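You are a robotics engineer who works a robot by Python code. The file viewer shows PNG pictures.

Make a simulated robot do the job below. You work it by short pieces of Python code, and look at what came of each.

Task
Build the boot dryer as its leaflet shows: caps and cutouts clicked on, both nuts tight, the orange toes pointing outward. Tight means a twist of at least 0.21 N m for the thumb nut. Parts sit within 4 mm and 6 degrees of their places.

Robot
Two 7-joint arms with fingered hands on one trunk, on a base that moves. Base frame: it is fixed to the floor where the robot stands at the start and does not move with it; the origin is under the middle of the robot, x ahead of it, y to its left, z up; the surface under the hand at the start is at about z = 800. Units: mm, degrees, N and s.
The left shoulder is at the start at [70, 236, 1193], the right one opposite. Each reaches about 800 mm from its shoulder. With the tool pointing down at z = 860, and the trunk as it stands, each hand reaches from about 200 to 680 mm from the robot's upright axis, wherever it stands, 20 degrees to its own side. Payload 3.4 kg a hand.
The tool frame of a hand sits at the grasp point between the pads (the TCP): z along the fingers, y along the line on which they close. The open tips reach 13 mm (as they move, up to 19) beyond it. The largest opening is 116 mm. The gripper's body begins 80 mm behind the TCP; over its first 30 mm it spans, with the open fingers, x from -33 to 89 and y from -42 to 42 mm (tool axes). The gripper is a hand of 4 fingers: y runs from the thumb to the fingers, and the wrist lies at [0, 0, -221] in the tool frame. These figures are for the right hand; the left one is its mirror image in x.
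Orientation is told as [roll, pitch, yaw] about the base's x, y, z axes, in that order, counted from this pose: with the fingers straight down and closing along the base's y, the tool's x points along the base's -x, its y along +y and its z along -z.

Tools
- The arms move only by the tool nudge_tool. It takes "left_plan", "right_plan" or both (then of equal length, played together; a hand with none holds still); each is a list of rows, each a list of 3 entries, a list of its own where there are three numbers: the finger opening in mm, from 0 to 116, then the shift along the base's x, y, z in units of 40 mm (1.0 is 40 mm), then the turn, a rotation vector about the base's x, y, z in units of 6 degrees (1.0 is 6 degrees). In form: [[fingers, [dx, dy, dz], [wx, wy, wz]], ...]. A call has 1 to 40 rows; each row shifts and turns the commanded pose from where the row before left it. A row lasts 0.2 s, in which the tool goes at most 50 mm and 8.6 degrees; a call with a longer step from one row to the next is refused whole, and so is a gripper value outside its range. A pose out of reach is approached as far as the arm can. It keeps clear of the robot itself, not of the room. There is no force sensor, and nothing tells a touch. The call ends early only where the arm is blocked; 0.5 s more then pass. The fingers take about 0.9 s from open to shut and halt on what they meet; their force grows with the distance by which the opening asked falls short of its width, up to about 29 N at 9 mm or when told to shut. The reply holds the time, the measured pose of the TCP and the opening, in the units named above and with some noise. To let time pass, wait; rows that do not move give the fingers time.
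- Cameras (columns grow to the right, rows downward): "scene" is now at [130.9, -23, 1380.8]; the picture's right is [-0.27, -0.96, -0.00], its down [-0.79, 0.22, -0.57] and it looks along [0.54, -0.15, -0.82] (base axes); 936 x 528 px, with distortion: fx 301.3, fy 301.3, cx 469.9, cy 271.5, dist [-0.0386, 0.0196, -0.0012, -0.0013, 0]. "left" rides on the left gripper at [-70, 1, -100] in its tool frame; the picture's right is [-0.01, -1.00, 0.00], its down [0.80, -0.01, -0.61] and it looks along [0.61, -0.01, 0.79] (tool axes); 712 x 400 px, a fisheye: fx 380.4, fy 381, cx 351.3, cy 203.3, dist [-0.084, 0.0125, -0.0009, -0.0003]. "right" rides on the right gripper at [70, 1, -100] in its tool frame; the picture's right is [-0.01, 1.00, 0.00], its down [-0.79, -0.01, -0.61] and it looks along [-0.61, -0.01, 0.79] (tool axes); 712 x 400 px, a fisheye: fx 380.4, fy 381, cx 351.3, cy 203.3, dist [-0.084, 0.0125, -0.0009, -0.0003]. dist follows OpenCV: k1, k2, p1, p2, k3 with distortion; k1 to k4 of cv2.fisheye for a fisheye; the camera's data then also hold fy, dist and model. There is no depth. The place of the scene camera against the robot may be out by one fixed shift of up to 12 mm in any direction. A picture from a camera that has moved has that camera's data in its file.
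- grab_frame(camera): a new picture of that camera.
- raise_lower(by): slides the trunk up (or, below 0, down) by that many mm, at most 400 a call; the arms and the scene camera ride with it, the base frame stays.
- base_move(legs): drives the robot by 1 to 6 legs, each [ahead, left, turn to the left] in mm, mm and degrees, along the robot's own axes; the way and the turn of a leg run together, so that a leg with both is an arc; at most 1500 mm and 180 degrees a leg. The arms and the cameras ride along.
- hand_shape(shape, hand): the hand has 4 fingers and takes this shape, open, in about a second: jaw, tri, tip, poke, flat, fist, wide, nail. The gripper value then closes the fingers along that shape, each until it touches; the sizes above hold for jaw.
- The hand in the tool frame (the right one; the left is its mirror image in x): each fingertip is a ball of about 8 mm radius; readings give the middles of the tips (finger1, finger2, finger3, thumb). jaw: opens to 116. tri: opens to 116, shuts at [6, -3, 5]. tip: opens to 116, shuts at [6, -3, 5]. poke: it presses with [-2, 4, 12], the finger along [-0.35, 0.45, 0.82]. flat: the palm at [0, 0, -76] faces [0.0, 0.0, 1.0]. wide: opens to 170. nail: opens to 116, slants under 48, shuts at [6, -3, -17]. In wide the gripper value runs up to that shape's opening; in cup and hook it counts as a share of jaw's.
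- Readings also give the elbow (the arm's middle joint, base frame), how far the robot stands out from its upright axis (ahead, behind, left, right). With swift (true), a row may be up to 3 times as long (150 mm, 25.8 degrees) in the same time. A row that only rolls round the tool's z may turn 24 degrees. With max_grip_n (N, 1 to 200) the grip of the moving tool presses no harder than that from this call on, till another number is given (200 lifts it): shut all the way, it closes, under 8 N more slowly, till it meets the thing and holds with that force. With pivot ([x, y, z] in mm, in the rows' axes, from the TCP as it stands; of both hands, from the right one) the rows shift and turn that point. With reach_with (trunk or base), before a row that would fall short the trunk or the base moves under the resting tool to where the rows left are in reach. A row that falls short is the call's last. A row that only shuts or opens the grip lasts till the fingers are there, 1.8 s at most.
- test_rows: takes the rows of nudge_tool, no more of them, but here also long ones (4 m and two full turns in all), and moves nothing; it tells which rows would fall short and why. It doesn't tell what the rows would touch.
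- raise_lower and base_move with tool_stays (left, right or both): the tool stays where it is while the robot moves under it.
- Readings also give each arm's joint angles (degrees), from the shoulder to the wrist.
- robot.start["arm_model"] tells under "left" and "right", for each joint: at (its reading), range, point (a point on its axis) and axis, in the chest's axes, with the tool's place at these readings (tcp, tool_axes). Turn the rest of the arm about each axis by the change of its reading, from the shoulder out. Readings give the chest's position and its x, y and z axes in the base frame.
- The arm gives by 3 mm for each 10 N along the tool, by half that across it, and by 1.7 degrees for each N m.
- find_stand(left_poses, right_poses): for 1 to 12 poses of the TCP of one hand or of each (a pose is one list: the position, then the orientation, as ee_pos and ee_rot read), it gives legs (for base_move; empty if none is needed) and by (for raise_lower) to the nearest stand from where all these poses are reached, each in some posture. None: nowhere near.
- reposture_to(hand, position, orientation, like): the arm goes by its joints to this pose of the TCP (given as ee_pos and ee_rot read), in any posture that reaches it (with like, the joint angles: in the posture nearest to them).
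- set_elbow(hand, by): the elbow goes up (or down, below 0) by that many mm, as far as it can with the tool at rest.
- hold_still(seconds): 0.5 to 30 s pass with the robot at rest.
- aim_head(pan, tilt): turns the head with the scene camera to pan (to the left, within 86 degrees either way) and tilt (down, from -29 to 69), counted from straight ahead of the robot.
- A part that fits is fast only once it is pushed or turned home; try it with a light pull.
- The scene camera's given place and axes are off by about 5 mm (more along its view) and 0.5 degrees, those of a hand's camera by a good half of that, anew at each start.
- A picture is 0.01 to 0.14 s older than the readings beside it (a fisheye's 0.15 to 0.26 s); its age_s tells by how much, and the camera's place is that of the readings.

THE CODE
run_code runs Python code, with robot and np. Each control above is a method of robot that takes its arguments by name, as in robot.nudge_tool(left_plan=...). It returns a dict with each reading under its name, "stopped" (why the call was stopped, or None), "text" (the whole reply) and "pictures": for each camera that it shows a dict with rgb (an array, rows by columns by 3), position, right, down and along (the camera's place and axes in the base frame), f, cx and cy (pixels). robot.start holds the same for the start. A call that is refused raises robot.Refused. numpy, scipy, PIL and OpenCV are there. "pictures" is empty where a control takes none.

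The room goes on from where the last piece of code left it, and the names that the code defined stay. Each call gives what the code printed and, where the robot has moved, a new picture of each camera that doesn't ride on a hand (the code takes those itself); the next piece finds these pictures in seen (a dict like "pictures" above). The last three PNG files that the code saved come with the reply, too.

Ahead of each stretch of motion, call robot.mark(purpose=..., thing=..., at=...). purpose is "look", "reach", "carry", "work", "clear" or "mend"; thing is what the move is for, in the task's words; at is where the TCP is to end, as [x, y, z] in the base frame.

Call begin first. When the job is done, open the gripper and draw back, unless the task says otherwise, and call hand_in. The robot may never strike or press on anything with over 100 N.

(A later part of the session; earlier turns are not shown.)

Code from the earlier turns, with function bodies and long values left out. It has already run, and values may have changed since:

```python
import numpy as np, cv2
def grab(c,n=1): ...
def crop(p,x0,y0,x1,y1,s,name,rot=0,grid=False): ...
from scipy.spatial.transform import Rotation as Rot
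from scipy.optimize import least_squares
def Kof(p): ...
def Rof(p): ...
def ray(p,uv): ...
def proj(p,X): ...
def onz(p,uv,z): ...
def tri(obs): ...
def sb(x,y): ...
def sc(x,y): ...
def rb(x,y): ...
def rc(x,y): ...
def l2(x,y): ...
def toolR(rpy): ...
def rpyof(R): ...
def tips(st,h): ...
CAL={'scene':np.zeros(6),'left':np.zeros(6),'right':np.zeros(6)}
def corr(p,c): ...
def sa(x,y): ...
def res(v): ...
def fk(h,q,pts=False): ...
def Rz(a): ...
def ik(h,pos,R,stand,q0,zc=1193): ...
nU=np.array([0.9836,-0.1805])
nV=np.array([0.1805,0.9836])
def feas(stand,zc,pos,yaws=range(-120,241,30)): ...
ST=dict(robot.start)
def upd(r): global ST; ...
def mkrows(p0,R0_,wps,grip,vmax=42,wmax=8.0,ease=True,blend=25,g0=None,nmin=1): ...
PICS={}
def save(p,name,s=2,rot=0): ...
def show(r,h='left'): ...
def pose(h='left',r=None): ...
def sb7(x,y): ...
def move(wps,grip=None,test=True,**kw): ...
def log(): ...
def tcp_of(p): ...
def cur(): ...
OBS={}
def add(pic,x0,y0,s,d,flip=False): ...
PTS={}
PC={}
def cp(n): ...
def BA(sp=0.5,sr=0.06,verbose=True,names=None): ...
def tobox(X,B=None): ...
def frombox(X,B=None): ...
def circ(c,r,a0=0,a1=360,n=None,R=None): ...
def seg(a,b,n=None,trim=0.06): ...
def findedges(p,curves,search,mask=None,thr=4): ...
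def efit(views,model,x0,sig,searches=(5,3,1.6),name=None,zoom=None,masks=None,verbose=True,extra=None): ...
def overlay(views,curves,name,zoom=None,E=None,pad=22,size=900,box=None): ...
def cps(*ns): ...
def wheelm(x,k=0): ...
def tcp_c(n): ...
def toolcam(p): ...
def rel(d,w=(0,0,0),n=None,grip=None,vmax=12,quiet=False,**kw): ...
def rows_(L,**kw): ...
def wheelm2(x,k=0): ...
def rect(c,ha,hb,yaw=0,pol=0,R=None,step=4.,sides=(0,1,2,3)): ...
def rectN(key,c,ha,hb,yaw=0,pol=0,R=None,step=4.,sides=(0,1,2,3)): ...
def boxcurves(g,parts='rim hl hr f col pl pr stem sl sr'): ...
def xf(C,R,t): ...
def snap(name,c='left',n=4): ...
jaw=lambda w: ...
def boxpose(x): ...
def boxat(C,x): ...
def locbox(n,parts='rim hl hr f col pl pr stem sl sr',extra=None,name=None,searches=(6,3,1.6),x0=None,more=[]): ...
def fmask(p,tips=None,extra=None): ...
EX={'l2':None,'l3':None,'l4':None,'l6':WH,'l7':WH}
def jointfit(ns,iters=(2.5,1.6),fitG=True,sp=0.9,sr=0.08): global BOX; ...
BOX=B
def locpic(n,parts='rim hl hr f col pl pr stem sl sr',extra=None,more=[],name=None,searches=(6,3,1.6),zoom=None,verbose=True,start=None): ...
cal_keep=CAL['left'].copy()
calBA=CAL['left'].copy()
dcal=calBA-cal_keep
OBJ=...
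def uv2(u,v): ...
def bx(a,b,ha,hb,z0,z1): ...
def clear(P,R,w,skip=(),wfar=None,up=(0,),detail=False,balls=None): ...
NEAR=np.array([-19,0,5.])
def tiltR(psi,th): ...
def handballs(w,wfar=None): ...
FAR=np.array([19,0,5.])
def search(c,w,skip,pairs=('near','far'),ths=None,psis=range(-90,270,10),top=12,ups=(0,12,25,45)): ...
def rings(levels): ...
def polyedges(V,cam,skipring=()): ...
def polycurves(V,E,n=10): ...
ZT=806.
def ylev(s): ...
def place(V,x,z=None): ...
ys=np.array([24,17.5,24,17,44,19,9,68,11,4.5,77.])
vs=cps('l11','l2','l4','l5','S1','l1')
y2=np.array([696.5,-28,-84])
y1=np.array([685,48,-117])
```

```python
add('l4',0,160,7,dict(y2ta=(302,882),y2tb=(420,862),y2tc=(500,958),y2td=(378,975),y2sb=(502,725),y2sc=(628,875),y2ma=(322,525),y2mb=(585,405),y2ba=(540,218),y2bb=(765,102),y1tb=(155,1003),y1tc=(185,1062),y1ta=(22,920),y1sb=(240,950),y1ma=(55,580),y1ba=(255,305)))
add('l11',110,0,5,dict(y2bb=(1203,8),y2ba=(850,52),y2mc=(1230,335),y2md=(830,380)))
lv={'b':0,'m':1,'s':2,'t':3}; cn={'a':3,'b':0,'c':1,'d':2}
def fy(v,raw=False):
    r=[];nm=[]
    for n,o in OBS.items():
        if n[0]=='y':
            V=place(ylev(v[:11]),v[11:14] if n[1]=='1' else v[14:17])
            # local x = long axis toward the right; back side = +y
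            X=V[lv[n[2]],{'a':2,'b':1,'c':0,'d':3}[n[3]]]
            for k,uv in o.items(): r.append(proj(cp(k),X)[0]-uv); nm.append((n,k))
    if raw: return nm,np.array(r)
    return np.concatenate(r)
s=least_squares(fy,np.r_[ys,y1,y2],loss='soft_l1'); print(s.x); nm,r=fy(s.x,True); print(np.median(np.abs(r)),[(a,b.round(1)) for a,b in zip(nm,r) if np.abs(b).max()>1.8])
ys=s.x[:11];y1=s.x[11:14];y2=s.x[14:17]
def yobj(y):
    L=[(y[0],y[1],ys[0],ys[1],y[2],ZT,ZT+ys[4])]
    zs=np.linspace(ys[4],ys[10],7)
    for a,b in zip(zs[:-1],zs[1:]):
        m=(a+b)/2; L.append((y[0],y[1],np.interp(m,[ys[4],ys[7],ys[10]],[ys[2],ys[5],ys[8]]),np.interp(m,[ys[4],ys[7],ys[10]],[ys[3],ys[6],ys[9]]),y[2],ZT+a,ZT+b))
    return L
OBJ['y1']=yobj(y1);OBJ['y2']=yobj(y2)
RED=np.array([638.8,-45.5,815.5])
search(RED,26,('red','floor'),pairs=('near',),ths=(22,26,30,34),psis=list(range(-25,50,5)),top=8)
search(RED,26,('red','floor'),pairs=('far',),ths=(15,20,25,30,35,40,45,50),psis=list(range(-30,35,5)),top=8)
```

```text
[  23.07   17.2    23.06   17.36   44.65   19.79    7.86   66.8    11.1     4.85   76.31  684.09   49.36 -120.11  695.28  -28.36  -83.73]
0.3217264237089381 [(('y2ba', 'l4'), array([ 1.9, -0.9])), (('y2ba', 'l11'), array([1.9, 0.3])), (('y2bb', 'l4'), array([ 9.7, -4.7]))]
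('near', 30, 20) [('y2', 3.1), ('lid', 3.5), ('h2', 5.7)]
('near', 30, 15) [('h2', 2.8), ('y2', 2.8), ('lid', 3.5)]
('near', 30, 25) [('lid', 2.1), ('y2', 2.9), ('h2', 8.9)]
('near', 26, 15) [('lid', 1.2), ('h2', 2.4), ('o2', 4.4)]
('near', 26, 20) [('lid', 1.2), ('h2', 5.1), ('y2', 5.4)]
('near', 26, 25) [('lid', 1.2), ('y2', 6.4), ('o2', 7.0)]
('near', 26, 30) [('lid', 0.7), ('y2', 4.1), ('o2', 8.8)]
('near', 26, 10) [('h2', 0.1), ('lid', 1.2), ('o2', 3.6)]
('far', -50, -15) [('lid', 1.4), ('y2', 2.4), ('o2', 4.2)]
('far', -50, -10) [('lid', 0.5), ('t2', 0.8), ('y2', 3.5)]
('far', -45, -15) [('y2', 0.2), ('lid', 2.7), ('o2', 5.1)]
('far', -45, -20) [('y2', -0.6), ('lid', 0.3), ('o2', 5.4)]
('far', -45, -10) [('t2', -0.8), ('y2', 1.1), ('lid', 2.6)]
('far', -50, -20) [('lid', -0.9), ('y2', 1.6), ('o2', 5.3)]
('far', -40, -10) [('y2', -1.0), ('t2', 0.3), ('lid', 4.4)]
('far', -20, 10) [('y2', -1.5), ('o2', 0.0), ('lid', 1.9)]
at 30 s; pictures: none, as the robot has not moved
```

```python
# lid frame: a = back (away from START), b = left
LN='A B z hb hr ba fa fb ra rb sa sb sw zs'.split()
LG=dict(zip(LN,[84.7,144.6,822.5,125.3,4,-57.7,-45,55,45,58,17,23,2.7,20]))
def lidcurves(g,parts='out holes s0 s1 s2 s3'):
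    P=parts.split();C=[]
    if 'out' in P: C+=rectN('lo',[0,0,0],g['A'],g['B'],step=8)
    if 'holes' in P: C+=[(circ([0,g['hb'],0],g['hr'],n=12),1),(circ([0,-g['hb'],0],g['hr'],n=12),1),(circ([g['ba'],0,0],g['hr']+.4,n=12),1)]
    for i,(a,b) in enumerate([(g['fa'],g['fb']),(g['fa'],-g['fb']),(g['ra'],g['rb']),(g['ra'],-g['rb'])]):
        if f's{i}' in P: C+=rectN('so',[a,b,g['zs']],g['sa'],g['sb'],pol=0,step=3)+rectN('si',[a,b,g['zs']],g['sa']-g['sw'],g['sb']-g['sw'],pol=1,step=3)
    return C
LID=np.array([485.3,44.3,822.5,80.5])
p=cp('l2')
for uv in [(270,775),(425,773),(307,947),(440,945),(672,770),(845,770),(700,953),(840,951),(372,1215),(500,1218),(412,1340),(522,1342),(722,1230),(860,1232),(742,1352),(860,1352)]:
    print(tobox(onz(p,(150+uv[0]/5-.5,uv[1]/5-.5),842),LID).round(1),end='')
print(); p=cp('L0')
for uv in [(457,97),(531,104),(540,5),(680,14),(764,26),(741,130),(663,121)]: print(tobox(onz(p,l2(*uv),842),LID).round(1),end='')
for n in ('lidh1','lidh2','lidbtn','lidFL','lidFR','lidNL','lidNR'): print(n,tobox(PTS[n],LID))
```

```text
[ 63.2 -86.   19.5][ 26.6 -85.6  19.5][ 63.2 -40.2  19.5][ 30.  -41.   19.5][-27.5 -85.7  19.5][-63.4 -85.7  19.5][-30.  -39.4  19.5][-60.9 -40.4  19.5][64.  43.7 19.5][28.9 42.8 19.5][62.7 90.5 19.5][30.7 88.8 19.5][-28.2  44.4  19.5][-62.5  43.9  19.5][-29.5  89.1  19.5][-60.8  87.7  19.5]
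[62.3 87.4 19.5][28.3 87.9 19.5][30.  42.6 19.5][-27.9  39.5  19.5][-62.4  38.3  19.5][-62.3  86.4  19.5][-29.1  88.2  19.5]lidh1 [  0.24 126.02   1.45]
lidh2 [   0.19 -124.82    0.27]
lidbtn [-57.89   0.6    0.87]
lidFL [  84.57 -143.38    0.64]
lidFR [ -84.98 -143.59   -0.95]
lidNL [ 85.87 145.2    0.69]
lidNR [-84.97 144.9    0.61]
at 30 s; pictures: none, as the robot has not moved
```

```python
LG.update(fa=-45.5,fb=64,ra=45.5,rb=64,sa=17,sb=23.5,zs=20)
PICS['L0']['tips']=jaw(116)
vs=cps('l2','L0','l11'); Ms=[fmask(v) for v in vs]
def lm(x,k):
    g=dict(zip(LN,x[4:4+len(LN)])); return xf(lidcurves(g),Rz(x[3]),x[:3]+x[4+len(LN)+3*k:7+len(LN)+3*k])
x=efit(vs,lm,np.r_[LID,[LG[k] for k in LN],np.zeros(9)],np.r_[1,1,1,.5,[.3,.3,.01,.3,.5,.3,1,1,1,1,1,1,.5,2],[.3]*9],searches=(3,2,1.5),masks=Ms)
LID=x[:4];LG=dict(zip(LN,x[4:4+len(LN)])); print({k:round(float(v),1) for k,v in LG.items()})
overlay([vs[0]],[lm(x,0)],'a.png',size=800)
def pathcheck(wps,w,skip=(),p0=None,n=12,balls=None):
    P,R=p0 or cur(); worst=(1e9,)
    for p,r in wps:
        R2=R if r is None else (toolR(r) if np.shape(r)==(3,) else r); p=np.array(p,float); wv=Rot.from_matrix(R2@R.T).as_rotvec()
        for s in np.linspace(0,1,n)[1:]:
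            c=clear(P+(p-P)*s,Rot.from_rotvec(wv*s).as_matrix()@R,w,skip=skip,detail=True,balls=balls)
            if c[0][1]<worst[0]: worst=(c[0][1],c,(P+(p-P)*s).round())
        P,R=p,R2
    return worst[1:]
Rr=tiltR(21,28); Pg=RED-Rr@NEAR
wps=[(Pg+[0,0,95],Rr),(Pg+[0,0,35],Rr)]
print(Pg,pathcheck(wps+[(Pg,Rr)],26,('red','floor')))
move(wps,grip=26,vmax=30)
p=snap('l12'); save(p,'b.png')
```

```text
fit [485.68  43.8  824.97  80.46  84.39 144.68 822.5  125.38   3.13 -57.55 -45.43  63.99  46.34  64.04  14.6   21.93   0.03  19.06   0.05  -0.     0.15   0.81
  -0.41   2.81  -0.59   0.13  -0.15] n 995 med|r| 0.21 inl 0.91
{'A': 84.4, 'B': 144.7, 'z': 822.5, 'hb': 125.4, 'hr': 3.1, 'ba': -57.5, 'fa': -45.4, 'fb': 64.0, 'ra': 46.3, 'rb': 64.0, 'sa': 14.6, 'sb': 21.9, 'sw': 0.0, 'zs': 19.1}
[625.33 -50.67 828.83] ([('lid', 2.3), ('y2', 4.5), ('h2', 6.0)], array([625., -51., 829.]))
t 32.3 stop None |pos [625.1, -51.1, 864.8] rot [-0.1, 28.0, 20.9] w 26.5 
  q [90.0, 112.1, -120.7, 56.1, -58.0, 89.6, -63.4] elb [441.1, 4.3, 1178.8] chest [-19.2, -186.1, 1195.9]
  rows 8 cam-based tcp [625.46 -51.36 863.55] [-0.09 27.95 20.93] err [ 0.13 -0.69 -0.28]
at 32 s; pictures: scene, a.png, b.png
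```

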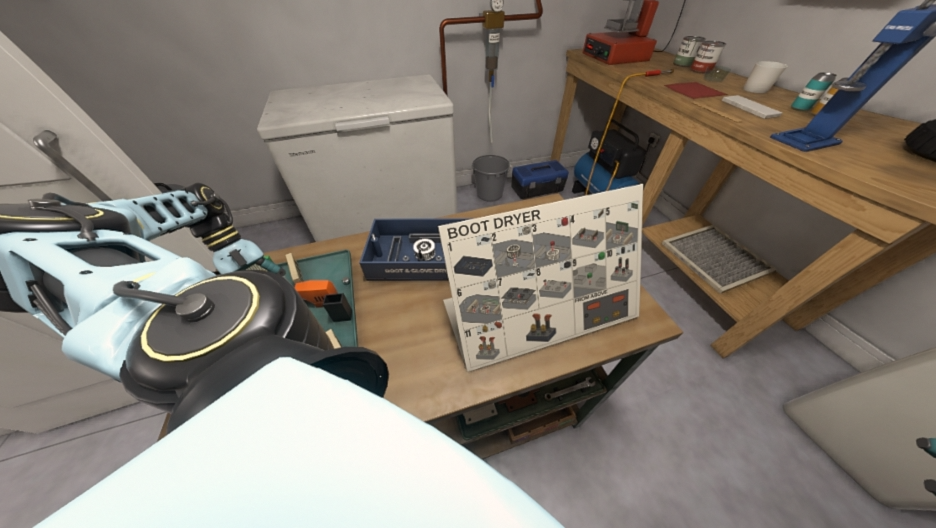

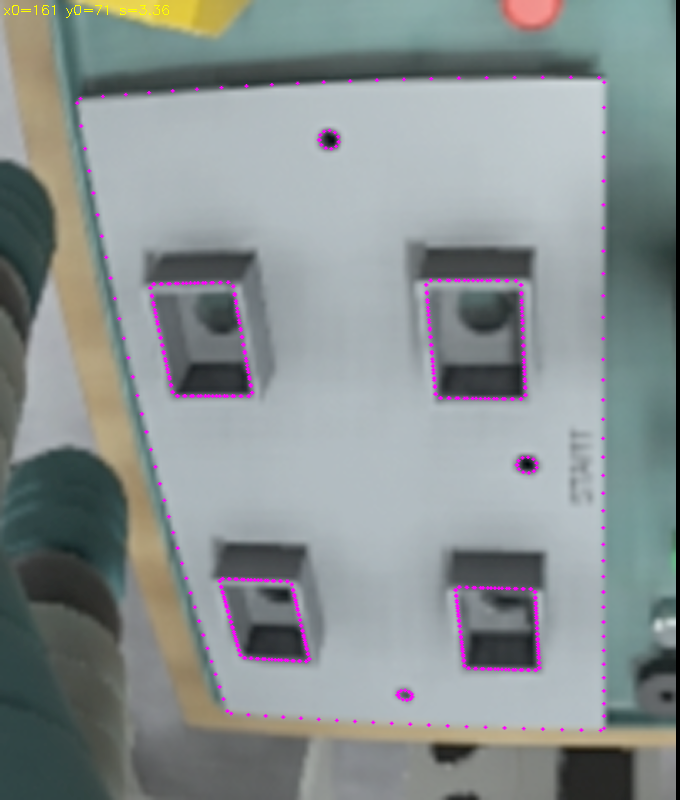

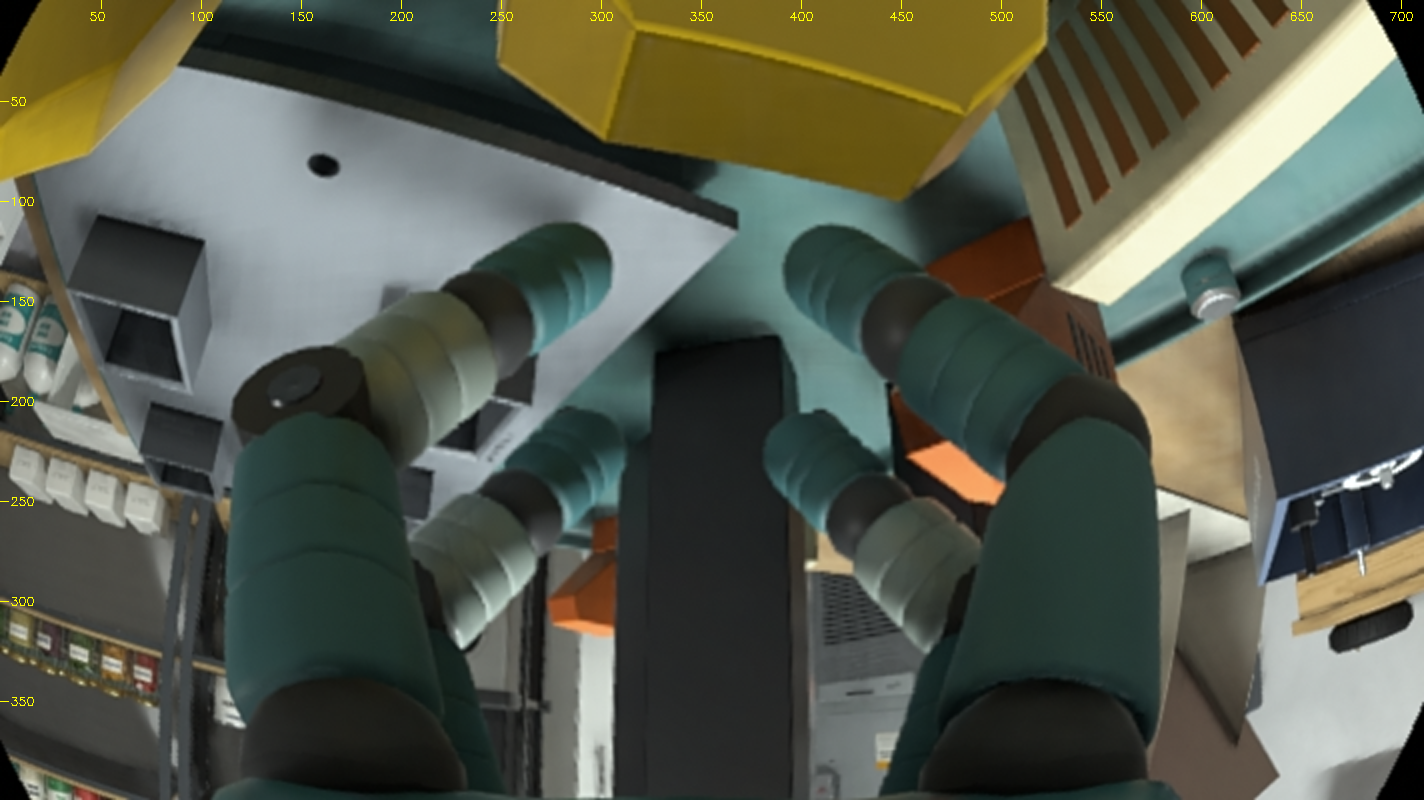

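```python
def occluded(cam,X,skip=()):
    X=np.array(X,float); occ=np.zeros(len(X),bool); D=X-cam; Ln=np.linalg.norm(D,axis=1)
    for n,L in OBJ.items():
        if n in skip or n=='floor': continue
        for cx,cy,hx,hy,yaw,z0,z1 in L:
            R=Rz(yaw); o=(cam-[cx,cy,(z0+z1)/2])@R; d=D@R; d[np.abs(d)<1e-9]=1e-9; h=np.array([hx,hy,(z1-z0)/2])+.5
            t1=(-h-o)/d;t2=(h-o)/d; tn=np.minimum(t1,t2).max(1); tf=np.maximum(t1,t2).min(1)
            occ|=(tn<tf)&(tf>0)&(tn<1-2/Ln)
    return occ
def mfit(ns,model,x0,sig,searches=(4,2.5,1.6),sp=1.0,sr=.08,fitcal=False,name=None,show_=None,verbose=True,size=800,box=None,w=.7):
    """model(x,cam)-> list of (owner, curves). Per-picture pose errors are free within sp, sr (sp may be a dict)."""
    x0=np.array(x0,float);sig=np.array(sig,float); nx=len(x0); M={n:fmask(PICS[n],extra=EX.get(n)) if PICS[n]['cam']=='left' else np.zeros(PICS[n]['rgb'].shape[:2],np.uint8) for n in ns}
    pc0={n:PC.get(n,np.zeros(6)).copy() for n in ns}; cams={n:cp(n)['position'] for n in ns}
    fixed=(sp==0); sg=np.array([sp]*3+[sr]*3)+1e-9; z=np.r_[np.zeros(nx),np.concatenate([np.zeros(6) if fixed else pc0[n]/sg for n in ns]) if not fixed else [],np.zeros(6 if fitcal else 0)]
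    def cam(z,j,n):
        c=CAL[PICS[n]['cam']]+(z[-6:]*[1,1,1,.2,.2,.2] if fitcal else 0)
        return corr(PICS[n],c+(pc0[n] if fixed else z[nx+6*j:nx+6*j+6]*sg))
    def flat(x,n): return [(o,c if isinstance(c,tuple) else (c,0)) for o,C in model(x,cams[n]) for c in C]
    for s_ in searches:
        A={}
        for j,n in enumerate(ns):
            F=flat(x0+z[:nx]*sig,n); q=cam(z,j,n); E=findedges(q,[c for o,c in F],s_,M[n]); PICS[n]['_f']=q['_f']
            off=np.r_[0,np.cumsum([len(c[0]) for o,c in F])]; occ=np.concatenate([occluded(cams[n],c[0],skip=(o,)) | (((c[0]-cams[n])@q['along'])<5) for o,c in F])
            E=[e for e in E if not occ[off[e[0]]+e[1]]]
            A[n]=(np.array([off[e[0]]+e[1] for e in E],int),np.array([e[2] for e in E]).reshape(-1,2),np.array([e[3] for e in E]).reshape(-1,2),np.array([e[4] for e in E]))
        cache={}
        def pts(zx,n):
            k=(zx.tobytes(),n)
            if k not in cache: cache[k]=np.vstack([c[0] for o,c in flat(x0+zx*sig,n)])[A[n][0]]
            return cache[k]
        def f(z,raw=False):
            r=[((proj(cam(z,j,n),pts(z[:nx],n))-A[n][1])*A[n][2]).sum(1)*(1 if raw else A[n][3]/w) for j,n in enumerate(ns)]
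            if raw: return r
            c=max(.7,s_/3); rr=np.concatenate(r); rr=np.sign(rr)*c*np.sqrt(np.log1p((rr/c)**2))
            return np.r_[rr,z]
        z=least_squares(f,z,max_nfev=12).x
    x=x0+z[:nx]*sig; res=f(z,True)
    if fitcal: CAL['left']=CAL['left']+z[-6:]*[1,1,1,.2,.2,.2]; print('CAL',CAL['left'])
    for j,n in enumerate(ns):
        if not fixed: PC[n]=z[nx+6*j:nx+6*j+6]*sg
        if verbose: print(n,PC.get(n),'n',len(res[j]),'med',np.median(np.abs(res[j])).round(2) if len(res[j]) else None)
    if verbose and nx: print('x',x)
    if name:
        sh=show_ or ns[-1:]; overlay([cp(n) for n in sh],[[pts(z[:nx],n)] for n in sh],name,size=size,box=box)
    return x
def cylcurves(c,r,h,cam,rtop=None,ch=0,R=None,bottom=True):
    "c: centre of the bottom; top outline, near half of the bottom, two side lines"
    R=np.eye(3) if R is None else R; v=(cam-c)@R; a=np.degrees(np.arctan2(v[1],v[0])); dl=np.degrees(np.arccos(min(1,r/max(r,np.hypot(v[0],v[1])))))
    C=[]
    if ch: C+=[circ([0,0,h],rtop,a-80,a+80,n=10),circ([0,0,h-ch*.4],r-ch*.4,a+105,a+255,n=12)]
    else: C.append(circ([0,0,h],rtop or r,n=28))
    if bottom: C.append(circ([0,0,0],r,a-dl*.85,a+dl*.85,n=12))
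    for s in (1,-1):
        p=r*np.array([np.cos(np.radians(a+s*dl)),np.sin(np.radians(a+s*dl)),0]); C.append(seg(p,p+[0,0,h-ch],n=5,trim=.15))
    return [k@R.T+c for k in C]
def lidcurves(g,parts='out holes s0 s1 s2 s3'):
    P=parts.split();C=[]
    if 'out' in P: C+=rectN('lo',[0,0,0],g['A'],g['B'],step=8)
    if 'holes' in P: C+=[(circ([0,g['hb'],0],g['hr'],n=12),1),(circ([0,-g['hb'],0],g['hr'],n=12),1),(circ([g['ba'],0,0],g['hr']+.5,n=12),1)]
    for i,(a,b) in enumerate([(g['fa'],g['fb']),(g['fa'],-g['fb']),(g['ra'],g['rb']),(g['ra'],-g['rb'])]):
        if f's{i}' in P: C+=rectN('si',[a,b,g['zs']],g['sa'],g['sb'],pol=1,step=3)
    return C
EC={}
def poly(key,V,cam,n=10,skipring=()):
    k=(key,tuple(np.round(cam)))
    if k not in EC: EC[k]=polyedges(V,cam,skipring)
    return polycurves(V,EC[k],n)
def blk(hx,hy,h): return rings([(-hx,hx,hy,hy,0),(-hx,hx,hy,hy,h)])
TP=dict(lidx=485.6,lidy=43.8,lidz=823,lidw=80.46,zs=19.5,sa=14.6,sb=21.9,zt=806,y1x=y1[0],y1y=y1[1],y1w=y1[2],y2x=y2[0],y2y=y2[1],y2w=y2[2],h2x=710.7,h2y=-99.8,h2w=4.2,hl=49.7,ht=6.9,hh=49.7,
 t2x=531,t2y=-98,t2w=126.5,t1x=457.6,t1y=-105,t1w=-6.5,tl=19.5,tw=13.5,th=149,s1x=545,s1y=-176,s1w=71.5,s2x=741,s2y=58,s2w=70,sh=68.5,rx=638.8,ry=-45.5,rr=8.8,rh=12,rt=7,h1x=434.7,h1y=-156,h1w=10.5,fx=782,fy=-5.5,fw=77.5,fl=44.7,ft=5,fh=49.5)
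GONE=set()
def traymodel(T,cam):
    g=dict(LG); g.update(zs=T['zs'],sa=T['sa'],sb=T['sb']); z=T['zt']; P=lambda k:(T[k+'x'],T[k+'y'],T[k+'w'])
    M=[('lid',xf(lidcurves(g),Rz(T['lidw']),np.array([T['lidx'],T['lidy'],T['lidz']])))]
    for k in ('y1','y2'): M.append((k,poly(k,place(ylev(ys),P(k),z),cam,8)))
    for k in ('h1','h2'): M.append((k,poly(k,place(blk(T['hl'],T['ht'],T['hh']),P(k),z),cam,10)))
    for k in ('t1','t2'): M.append((k,poly(k,place(blk(T['tl'],T['tw'],T['th']),P(k),z),cam,8)))
    for k in ('s1','s2'): M.append((k,poly(k,place(blk(T['tl'],T['tw'],T['sh']),P(k),z),cam,8)))
    M.append(('fi',poly('fi',place(blk(T['fl'],T['ft'],T['fh']),P('f'),z),cam,10)))
    M.append(('red',cylcurves(np.array([T['rx'],T['ry'],z]),T['rr'],T['rh'],cam,rtop=T['rt'],ch=1.8)))
    return [m for m in M if m[0] not in GONE]
TK=list(TP)
import time; t0=time.time()
x=mfit(['L0','l2','l3','l4','l11','l12'],lambda x,cam:traymodel(dict(zip(TK,x)),cam),[TP[k] for k in TK],[1.5]*len(TK),searches=(5,2.5,1.6),fitcal=False,name='a.png',size=1100)
TP=dict(zip(TK,x)); print({k:round(float(v),1) for k,v in TP.items()},time.time()-t0)
overlay([cp('l3')],[[c for o,C in traymodel(TP,cp('l3')['position']) for c in C]],'b.png',box=(30,30,450,400),zoom=3.5)
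```

```text
L0 [ 0.58  0.11  0.31 -0.02  0.03 -0.07] n 196 med 0.31
l2 [-0.84 -1.01  1.06 -0.05  0.01 -0.  ] n 951 med 0.2
l3 [ 0.2   0.68  0.26 -0.03  0.12 -0.04] n 603 med 0.22
l4 [-1.2   0.85 -1.33 -0.04 -0.04 -0.05] n 336 med 0.23
l11 [ 1.2  -0.73  0.63  0.04 -0.02  0.2 ] n 618 med 0.27
l12 [-0.72  0.33  0.27 -0.17 -0.02  0.04] n 321 med 0.43
x [ 485.41   43.66  823.48   80.48   20.92   14.58   19.97  806.89  685.15   48.55 -121.15  696.27  -28.8   -84.1   711.61  -99.84    3.92   49.5     6.88
   49.34  530.76  -97.05  128.43  457.44 -104.11   -7.29   19.62   13.67  146.92  544.64 -175.54   70.38  739.32   56.8    69.15   67.39  640.09  -46.09
    8.58   10.91    6.46  434.55 -156.18   10.72  782.24   -5.82   77.95   44.65    4.72   49.15]
{'lidx': 485.4, 'lidy': 43.7, 'lidz': 823.5, 'lidw': 80.5, 'zs': 20.9, 'sa': 14.6, 'sb': 20.0, 'zt': 806.9, 'y1x': 685.1, 'y1y': 48.5, 'y1w': -121.1, 'y2x': 696.3, 'y2y': -28.8, 'y2w': -84.1, 'h2x': 711.6, 'h2y': -99.8, 'h2w': 3.9, 'hl': 49.5, 'ht': 6.9, 'hh': 49.3, 't2x': 530.8, 't2y': -97.1, 't2w': 128.4, 't1x': 457.4, 't1y': -104.1, 't1w': -7.3, 'tl': 19.6, 'tw': 13.7, 'th': 146.9, 's1x': 544.6, 's1y': -175.5, 's1w': 70.4, 's2x': 739.3, 's2y': 56.8, 's2w': 69.1, 'sh': 67.4, 'rx': 640.1, 'ry': -46.1, 'rr': 8.6, 'rh': 10.9, 'rt': 6.5, 'h1x': 434.5, 'h1y': -156.2, 'h1w': 10.7, 'fx': 782.2, 'fy': -5.8, 'fw': 77.9, 'fl': 44.7, 'ft': 4.7, 'fh': 49.2} 85.05276799201965
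at 32 s; pictures: a.png, b.png
```

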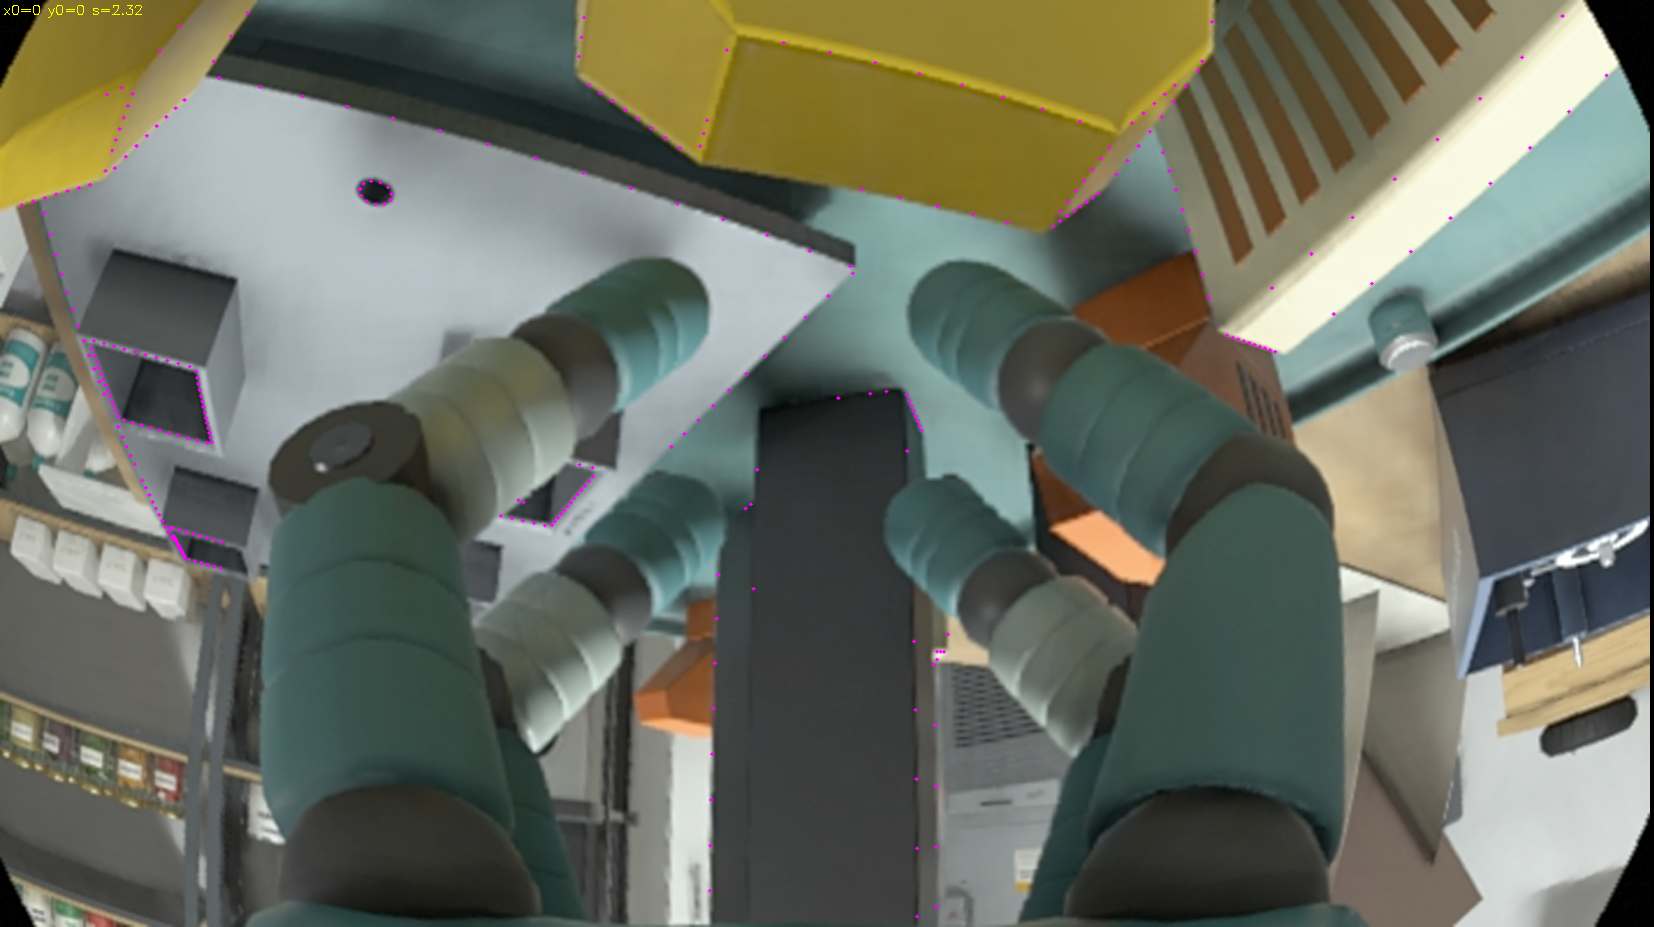

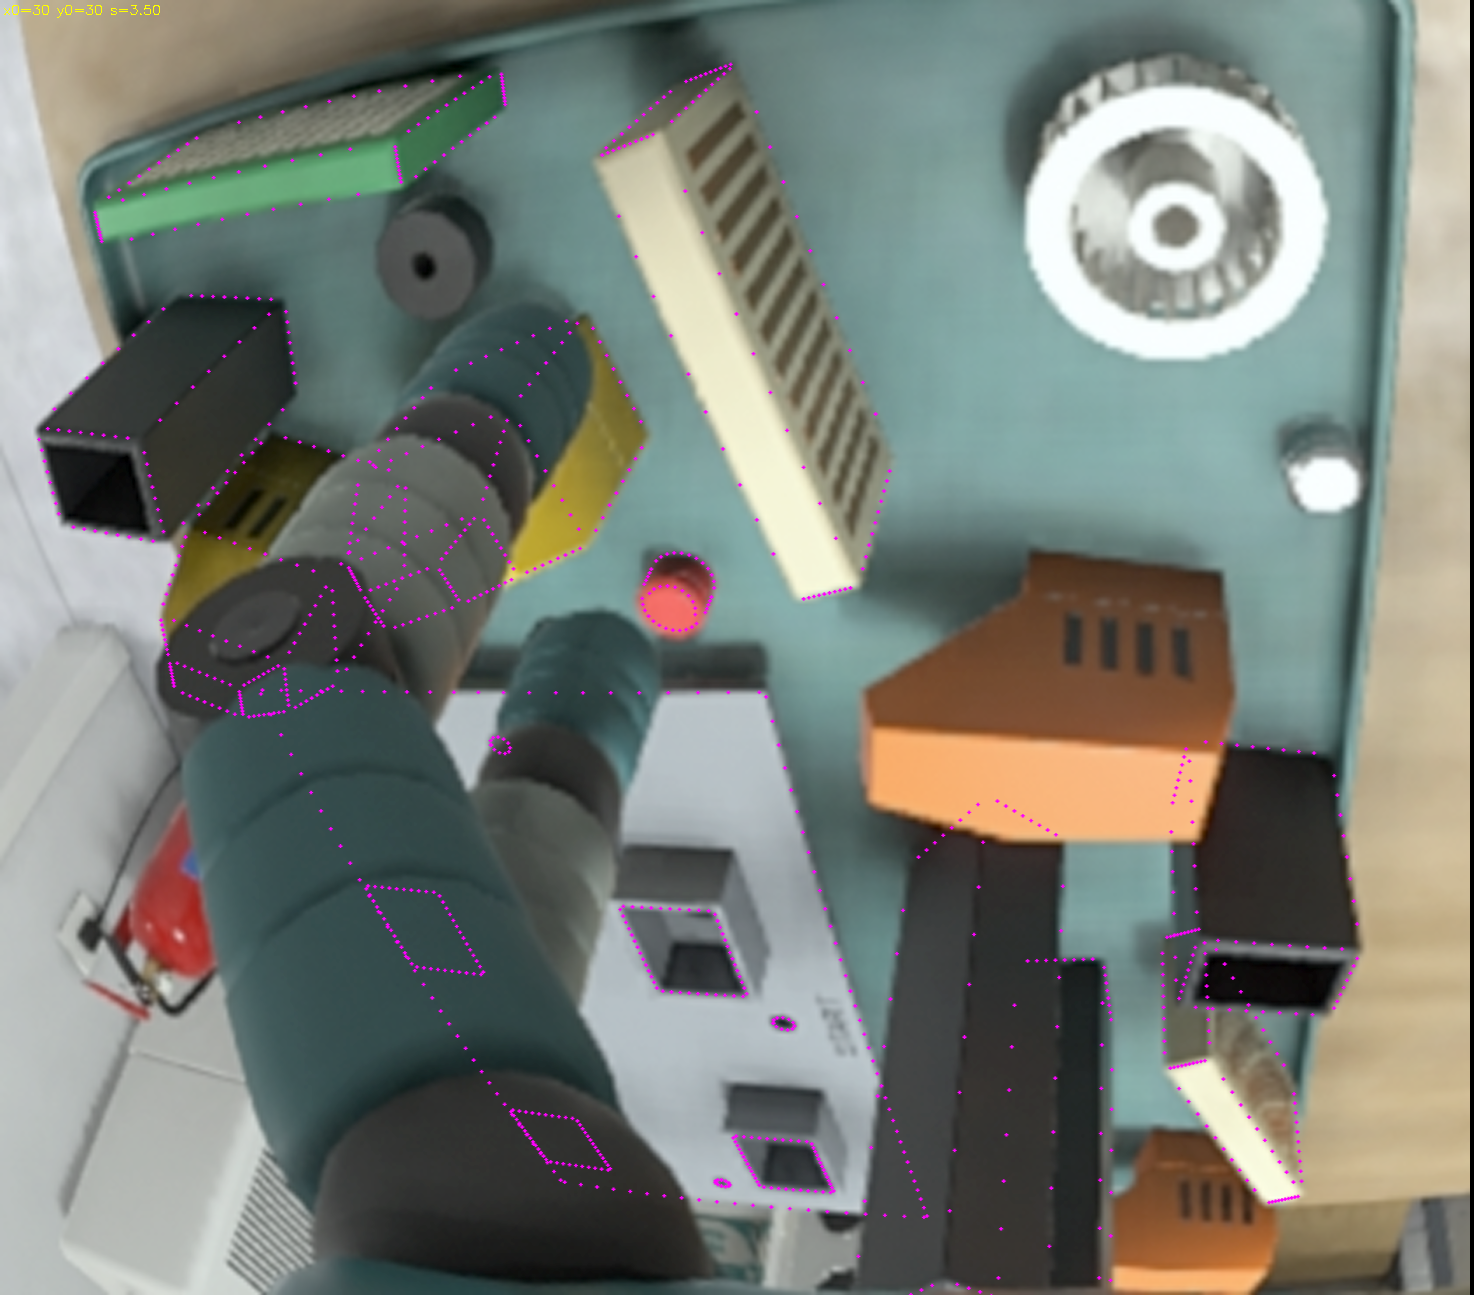

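```python
ZT=TP['zt']
def loctray(n,name=None,**kw):
    cam=cp(n)['position']; Mo=traymodel(TP,cam); mfit([n],lambda x,c:Mo,[],[],searches=kw.pop('searches',(6,3,1.6)),sp=1.3,name=name,**kw); P,R=tcp_c(n); print('  tcp',P,rpyof(R)); return P,R
P,R=tcp_c('l12'); tip=P+R@NEAR; print(tip)
RED=np.array([TP['rx'],TP['ry'],ZT+8.0]); d=RED-tip; print(d)
robot.mark(purpose='reach',thing='red cap',at=list(P+d))
rows_([(26,(d[0],d[1],-12),(0,0,0),1),(26,(0,0,d[2]+12+6),(0,0,0),2),(26,(0,0,-6),(0,0,0),2)])
p=snap('l13'); P,R=loctray('l13',name='a.png',size=1100); print('tip',P+R@NEAR,RED)
```

```text
[638.13 -45.74 850.7 ]
[  1.96  -0.35 -35.81]
t 33.7 stop None |pos [627.3, -50.8, 828.6] rot [0.0, 28.0, 20.9] w 26.4 
  q [96.7, 106.4, -137.1, 48.7, -50.2, 85.0, -68.6] elb [452.2, -16.7, 1167.7] chest [-19.5, -186.2, 1195.9]
  cam tcp [627.92 -51.3  827.66] [-0.11 27.97 20.94]
l13 [-1.05 -0.16  0.1  -0.09 -0.14 -0.1 ] n 136 med 0.31
  tcp [627.31 -50.07 827.65] [ 0.06 28.07 20.93]
tip [640.77 -44.91 814.3 ] [640.09 -46.09 814.89]
at 34 s; pictures: scene, a.png
```

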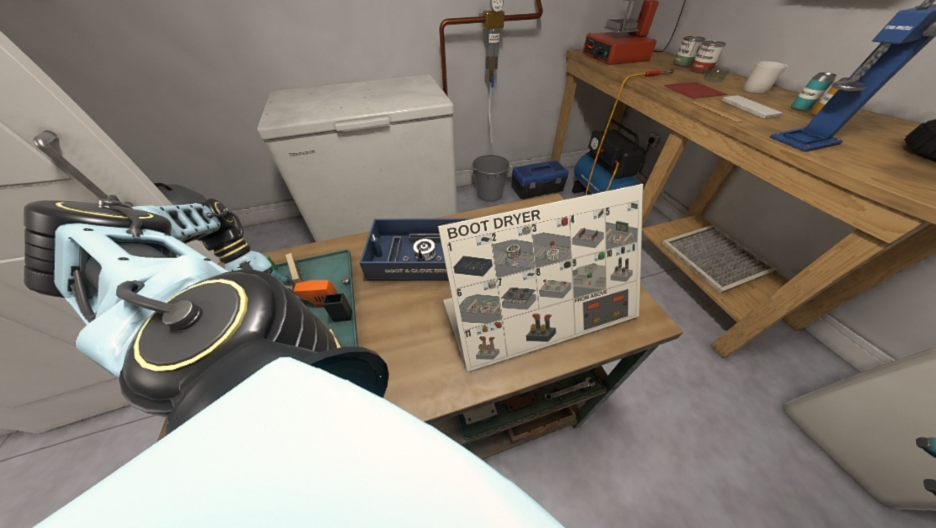

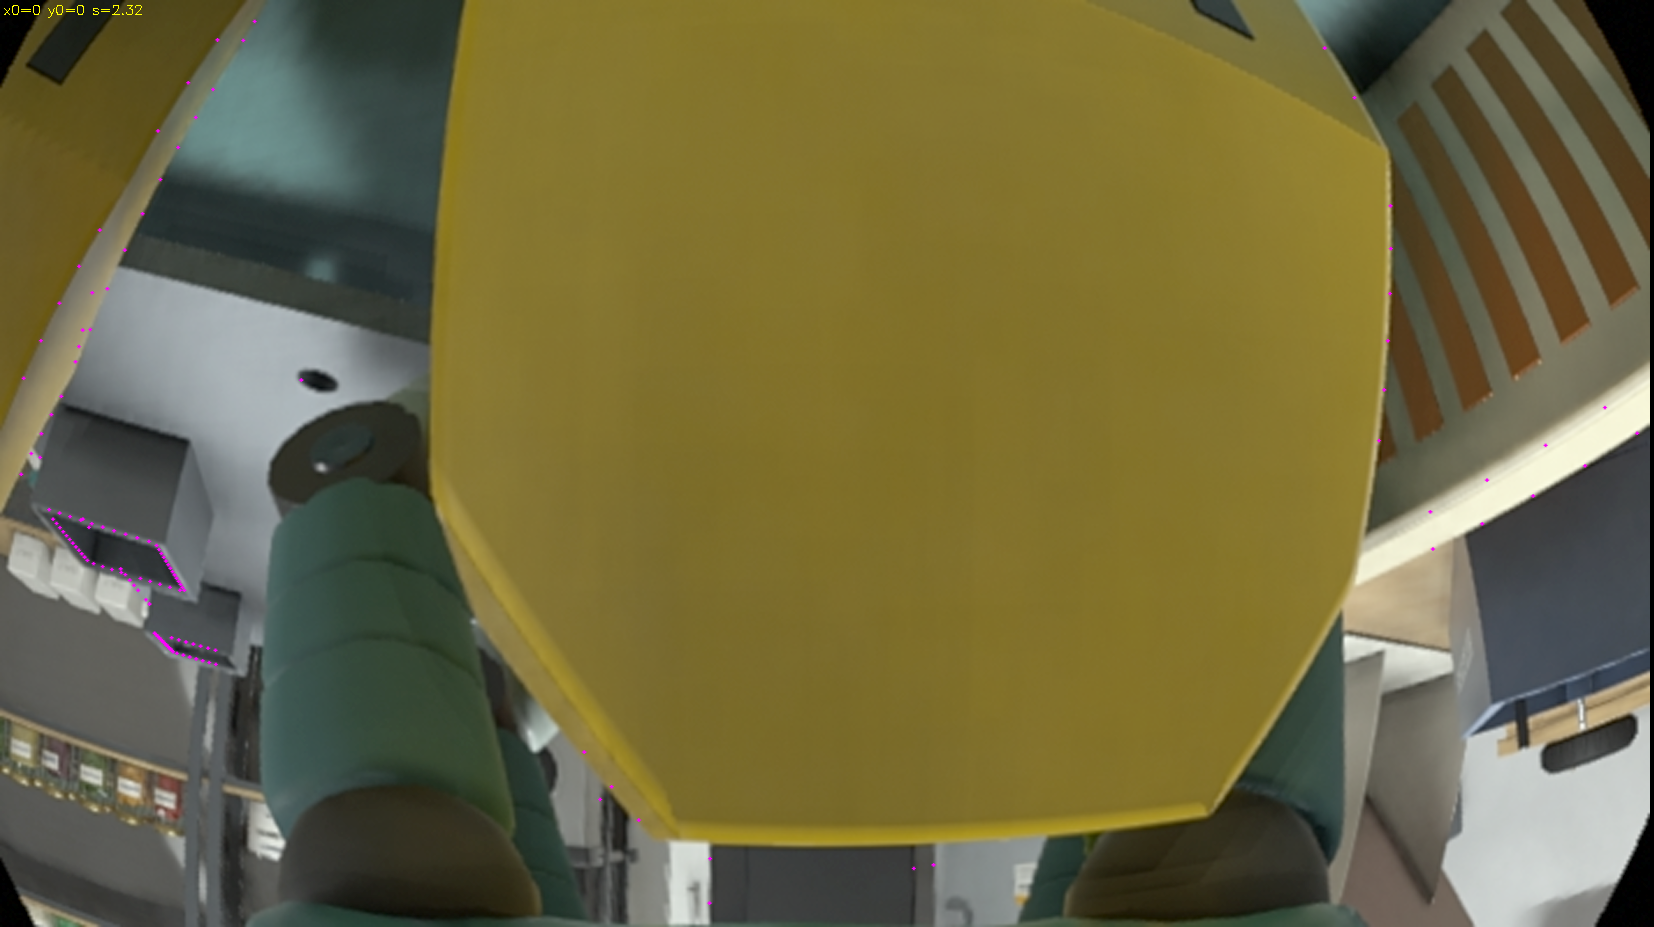

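```python
rows_([(26,(-.4,-.6,0),(0,0,0),1),(4,(0,0,0),(0,0,0),1)],max_grip_n=14); print(ST['left_fingertips'])
rel((0,0,0),n=1,quiet=True); print(ST['left_gripper_width'],ST['left_fingertips'])
robot.mark(purpose='carry',thing='red cap',at=[638,-419,868])
rows_([(4,(0,0,16),(0,0,0),2),(4,(0,0,64),(0,0,0),3)]); print(ST['left_fingertips'])
p=snap('l14'); save(p,'a.png'); crop(p,290,80,410,180,9,'b.png')
```

```text
t 35.1 stop None |pos [627.2, -51.0, 828.7] rot [-0.1, 27.9, 20.8] w 12.1 
  q [96.5, 106.5, -136.7, 49.1, -50.4, 84.7, -68.3] elb [452.9, -16.2, 1168.5] chest [-19.3, -186.1, 1195.9]
  cam tcp [627.72 -51.04 828.28] [-0.05 27.92 20.97]
[[-19.5, 15.3, 3.9], [18.8, 5.7, 2.5], [19.0, -5.0, 0.3], [-19.2, -13.1, 4.1]]
12.1 [[-19.5, 15.3, 3.9], [19.2, 6.9, 1.8], [18.3, -7.0, 1.9], [-18.9, -13.8, 3.5]]
t 37.2 stop None |pos [628.8, -51.0, 908.1] rot [-0.2, 27.8, 20.8] w 11.7 
  q [84.4, 115.2, -108.0, 59.5, -61.4, 95.4, -60.1] elb [431.3, 13.5, 1194.8] chest [-19.4, -186.7, 1194.1]
  cam tcp [627.62 -50.61 908.78] [-0.2  27.96 20.84]
[[-19.4, 15.0, 4.3], [19.6, 5.4, 1.8], [19.2, -5.9, 0.7], [-18.9, -13.8, 3.5]]
at 37 s; pictures: scene, a.png, b.png
```

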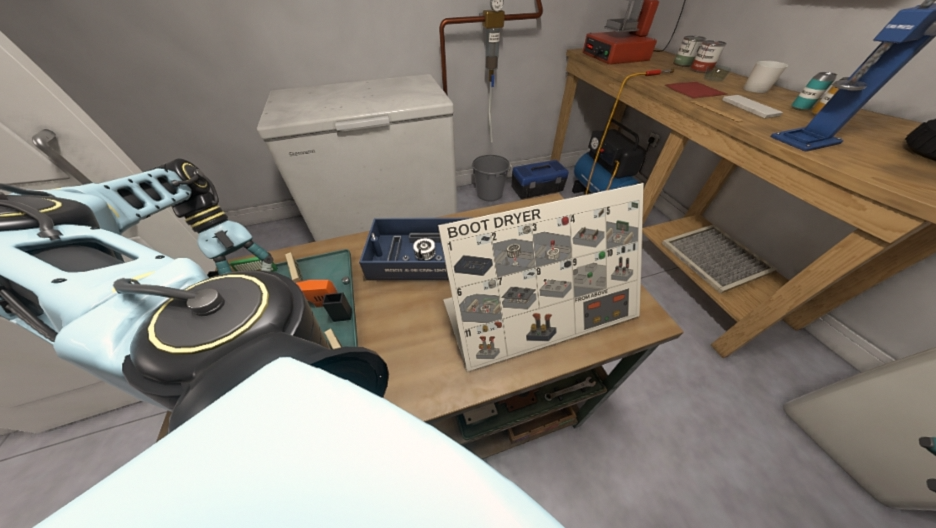

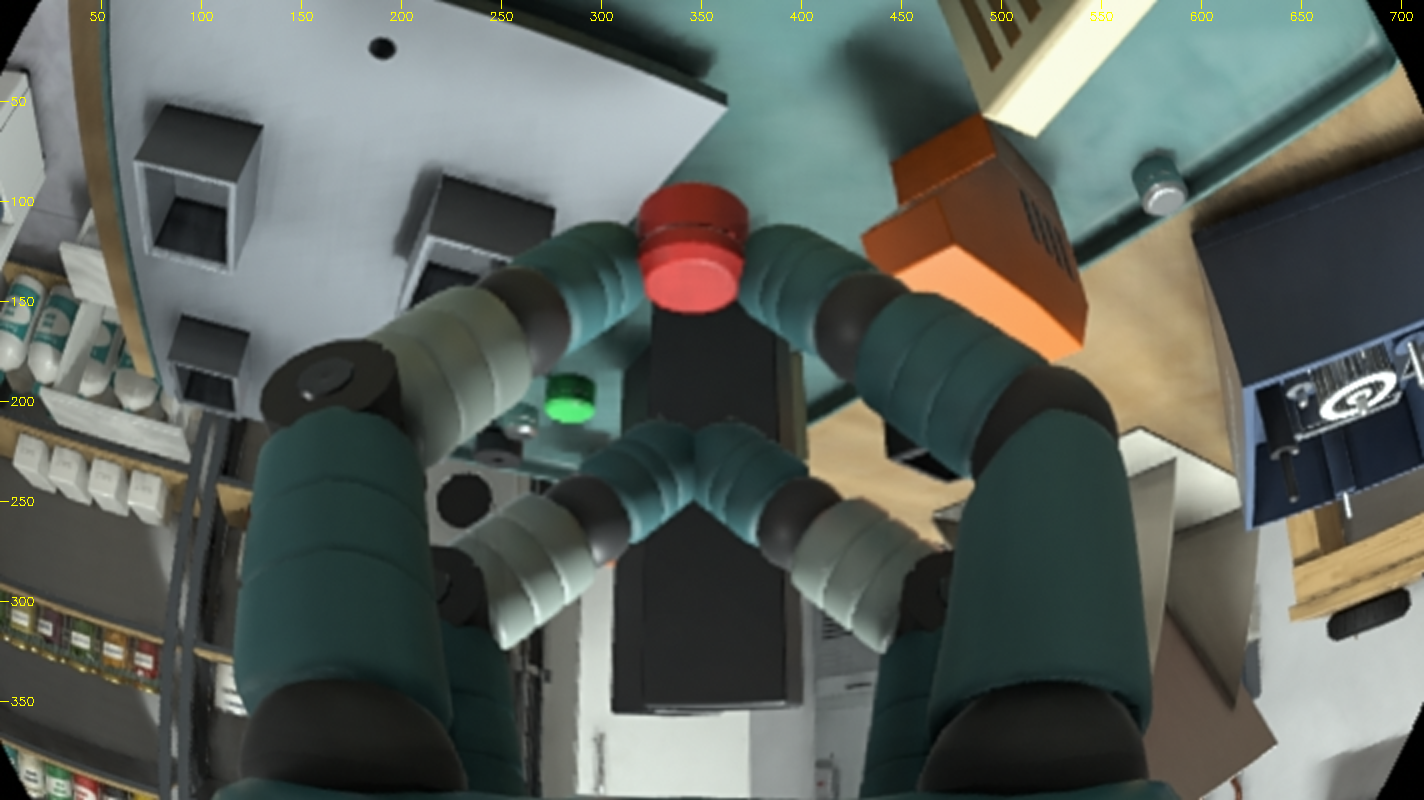

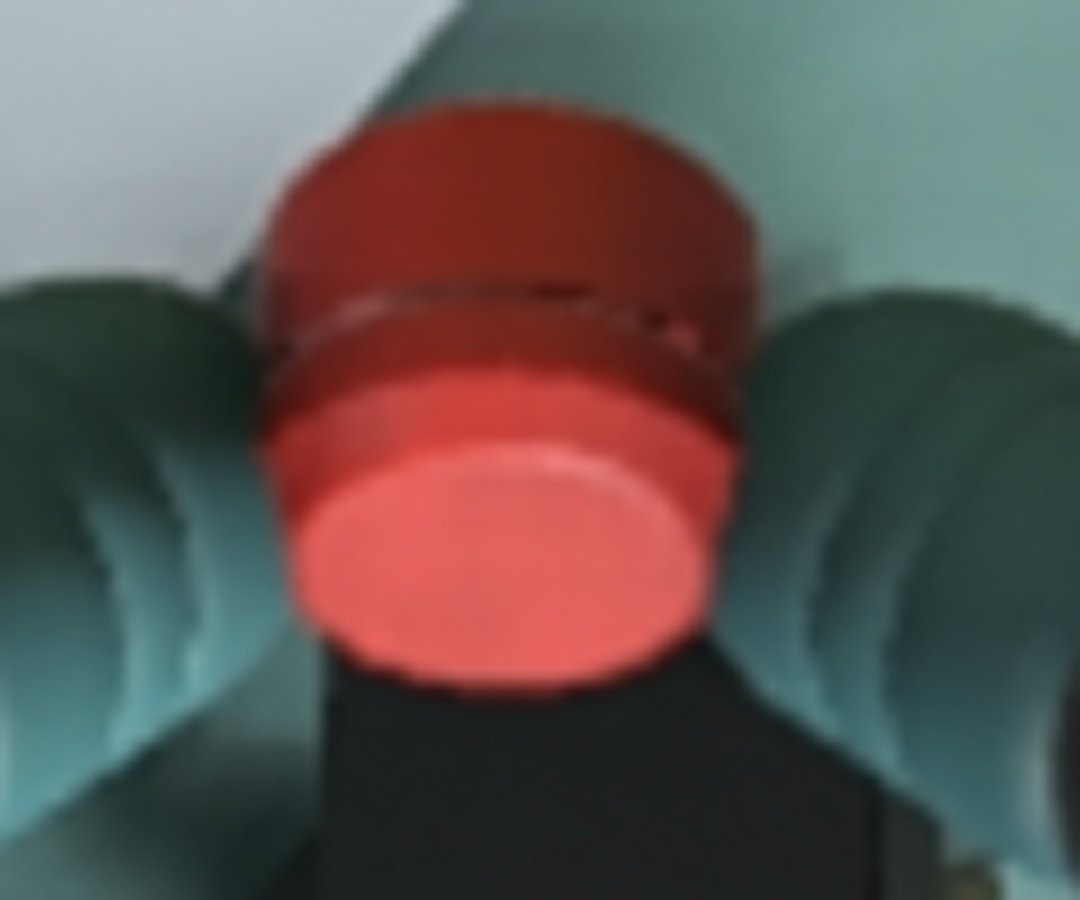

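```python
P,R=tcp_c('l13'); c0=R.T@(np.array([TP['rx'],TP['ry'],ZT])-(P+[-.3,-.4,.3])); print('expected',c0)
Rv0=tiltR(0,28).T   # world axes in the tool frame
def capm(x,k=0):
    Rm=Rv0@Rot.from_rotvec([x[3],x[4],0],degrees=True).as_matrix(); r,h,rt=x[5:8]
    return [circ([0,0,0],r,-75,75,n=24)@Rm.T+x[:3],circ([0,0,h],rt,n=36)@Rm.T+x[:3],seg([1,r,0],[1,r,4],n=4)@Rm.T+x[:3],seg([1,-r,0],[1,-r,4],n=4)@Rm.T+x[:3]]
q=toolcam(PICS['l14'])
xc=efit(q,capm,np.r_[c0,0,0,8.6,11.5,6.7],[1.5,1.5,1.5,4,4,.15,1,.5],searches=(7,4,2,1.5),name='a.png')
xc2=efit(q,capm,xc,[1.5,1.5,1.5,4,4,.5,1,.5],searches=(2,1.5))
tgt=frombox([0,0,846.])
for psi in range(-100,240,20):
    R=tiltR(psi,28); P=tgt-R@xc[:3]
    q_,e,PP=ik('left',P,R,(-20,-187,-69.2),np.array([69,77,-80,75,-92,79,psi-25.]))
    print(psi,clear(P,R,24,wfar=0,skip=('wheel',),up=(0,20),detail=True),q_.round(),round(e,1),np.linalg.norm(PP[5]-PP[1]).round())
```

```text
expected [-22.08  -0.58  12.12]
fit [-22.49   1.34  11.52  -0.36   1.74   8.68  13.3    6.88] n 66 med|r| 0.19 inl 0.95
fit [-22.46   1.35  11.5   -0.28   1.82   8.7   13.28   6.88] n 67 med|r| 0.19 inl 0.94
-100 [('box', 13.2), ('floor', 39.4), ('leaf', 136.4)] [  74.   56.  -90.   55. -105.   98. -121.] 0.0 539.0
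-80 [('box', 11.8), ('floor', 39.4), ('leaf', 136.9)] [  74.   50.  -88.   40.  -99.  101. -112.] 0.0 562.0
-60 [('box', 12.0), ('floor', 39.4), ('leaf', 141.4)] [  74.   41.  -85.   17.  -95.  103. -106.] 0.0 579.0
-40 [('box', 10.7), ('floor', 39.4), ('leaf', 151.0)] [ 72.  41. -75.  11. -97. 105. -91.] 6.3 580.0
-20 [('box', 11.2), ('floor', 39.4), ('leaf', 150.4)] [ 71.  44. -70.  11. -91. 104. -74.] 6.0 580.0
0 [('box', 12.3), ('floor', 39.4), ('leaf', 151.1)] [ 68.  51. -72.  20. -79. 100. -54.] 0.0 578.0
20 [('box', 13.7), ('floor', 39.4), ('leaf', 152.5)] [ 62.  64. -71.  41. -68.  90. -29.] 0.0 561.0
40 [('box', 14.5), ('floor', 39.4), ('rim', 142.5)] [ 58.  74. -73.  56. -60.  76.  -8.] 0.0 537.0
60 [('box', 14.9), ('floor', 39.4), ('rim', 132.2)] [ 59.  82. -79.  69. -57.  61.  13.] 0.0 508.0
80 [('box', 1.8), ('floor', 39.4), ('rim', 130.2)] [ 62.  88. -85.  80. -63.  48.  38.] 0.0 479.0
100 [('box', 2.6), ('floor', 39.4), ('s1', 130.1)] [ 63.  92. -87.  89. -79.  39.  71.] 0.0 451.0
120 [('box', 15.9), ('floor', 39.4), ('leaf', 109.6)] [  63.   92.  -87.   96. -102.   39.  110.] 0.0 429.0
140 [('box', 26.8), ('floor', 39.4), ('leaf', 78.9)] [  63.   90.  -86.   99. -118.   47.  143.] 0.0 417.0
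160 [('box', 27.5), ('floor', 39.4), ('leaf', 56.8)] [  63.   86.  -85.   99. -125.   59.  167.] 0.0 418.0
180 [('box', 21.1), ('floor', 39.4), ('leaf', 52.3)] [   9.   63.  -11.   96. -144.   86.  170.] 0.0 430.0
200 [('box', 6.4), ('floor', 39.4), ('leaf', 63.0)] [  16.   45.   -0.   88. -162.  102.  170.] 16.2 456.0
220 [('box', -1.5), ('floor', 39.4), ('leaf', 83.5)] [  73.   31.  -34.    4. -162.   84.  170.] 90.9 579.0
at 37 s; pictures: a.png
```

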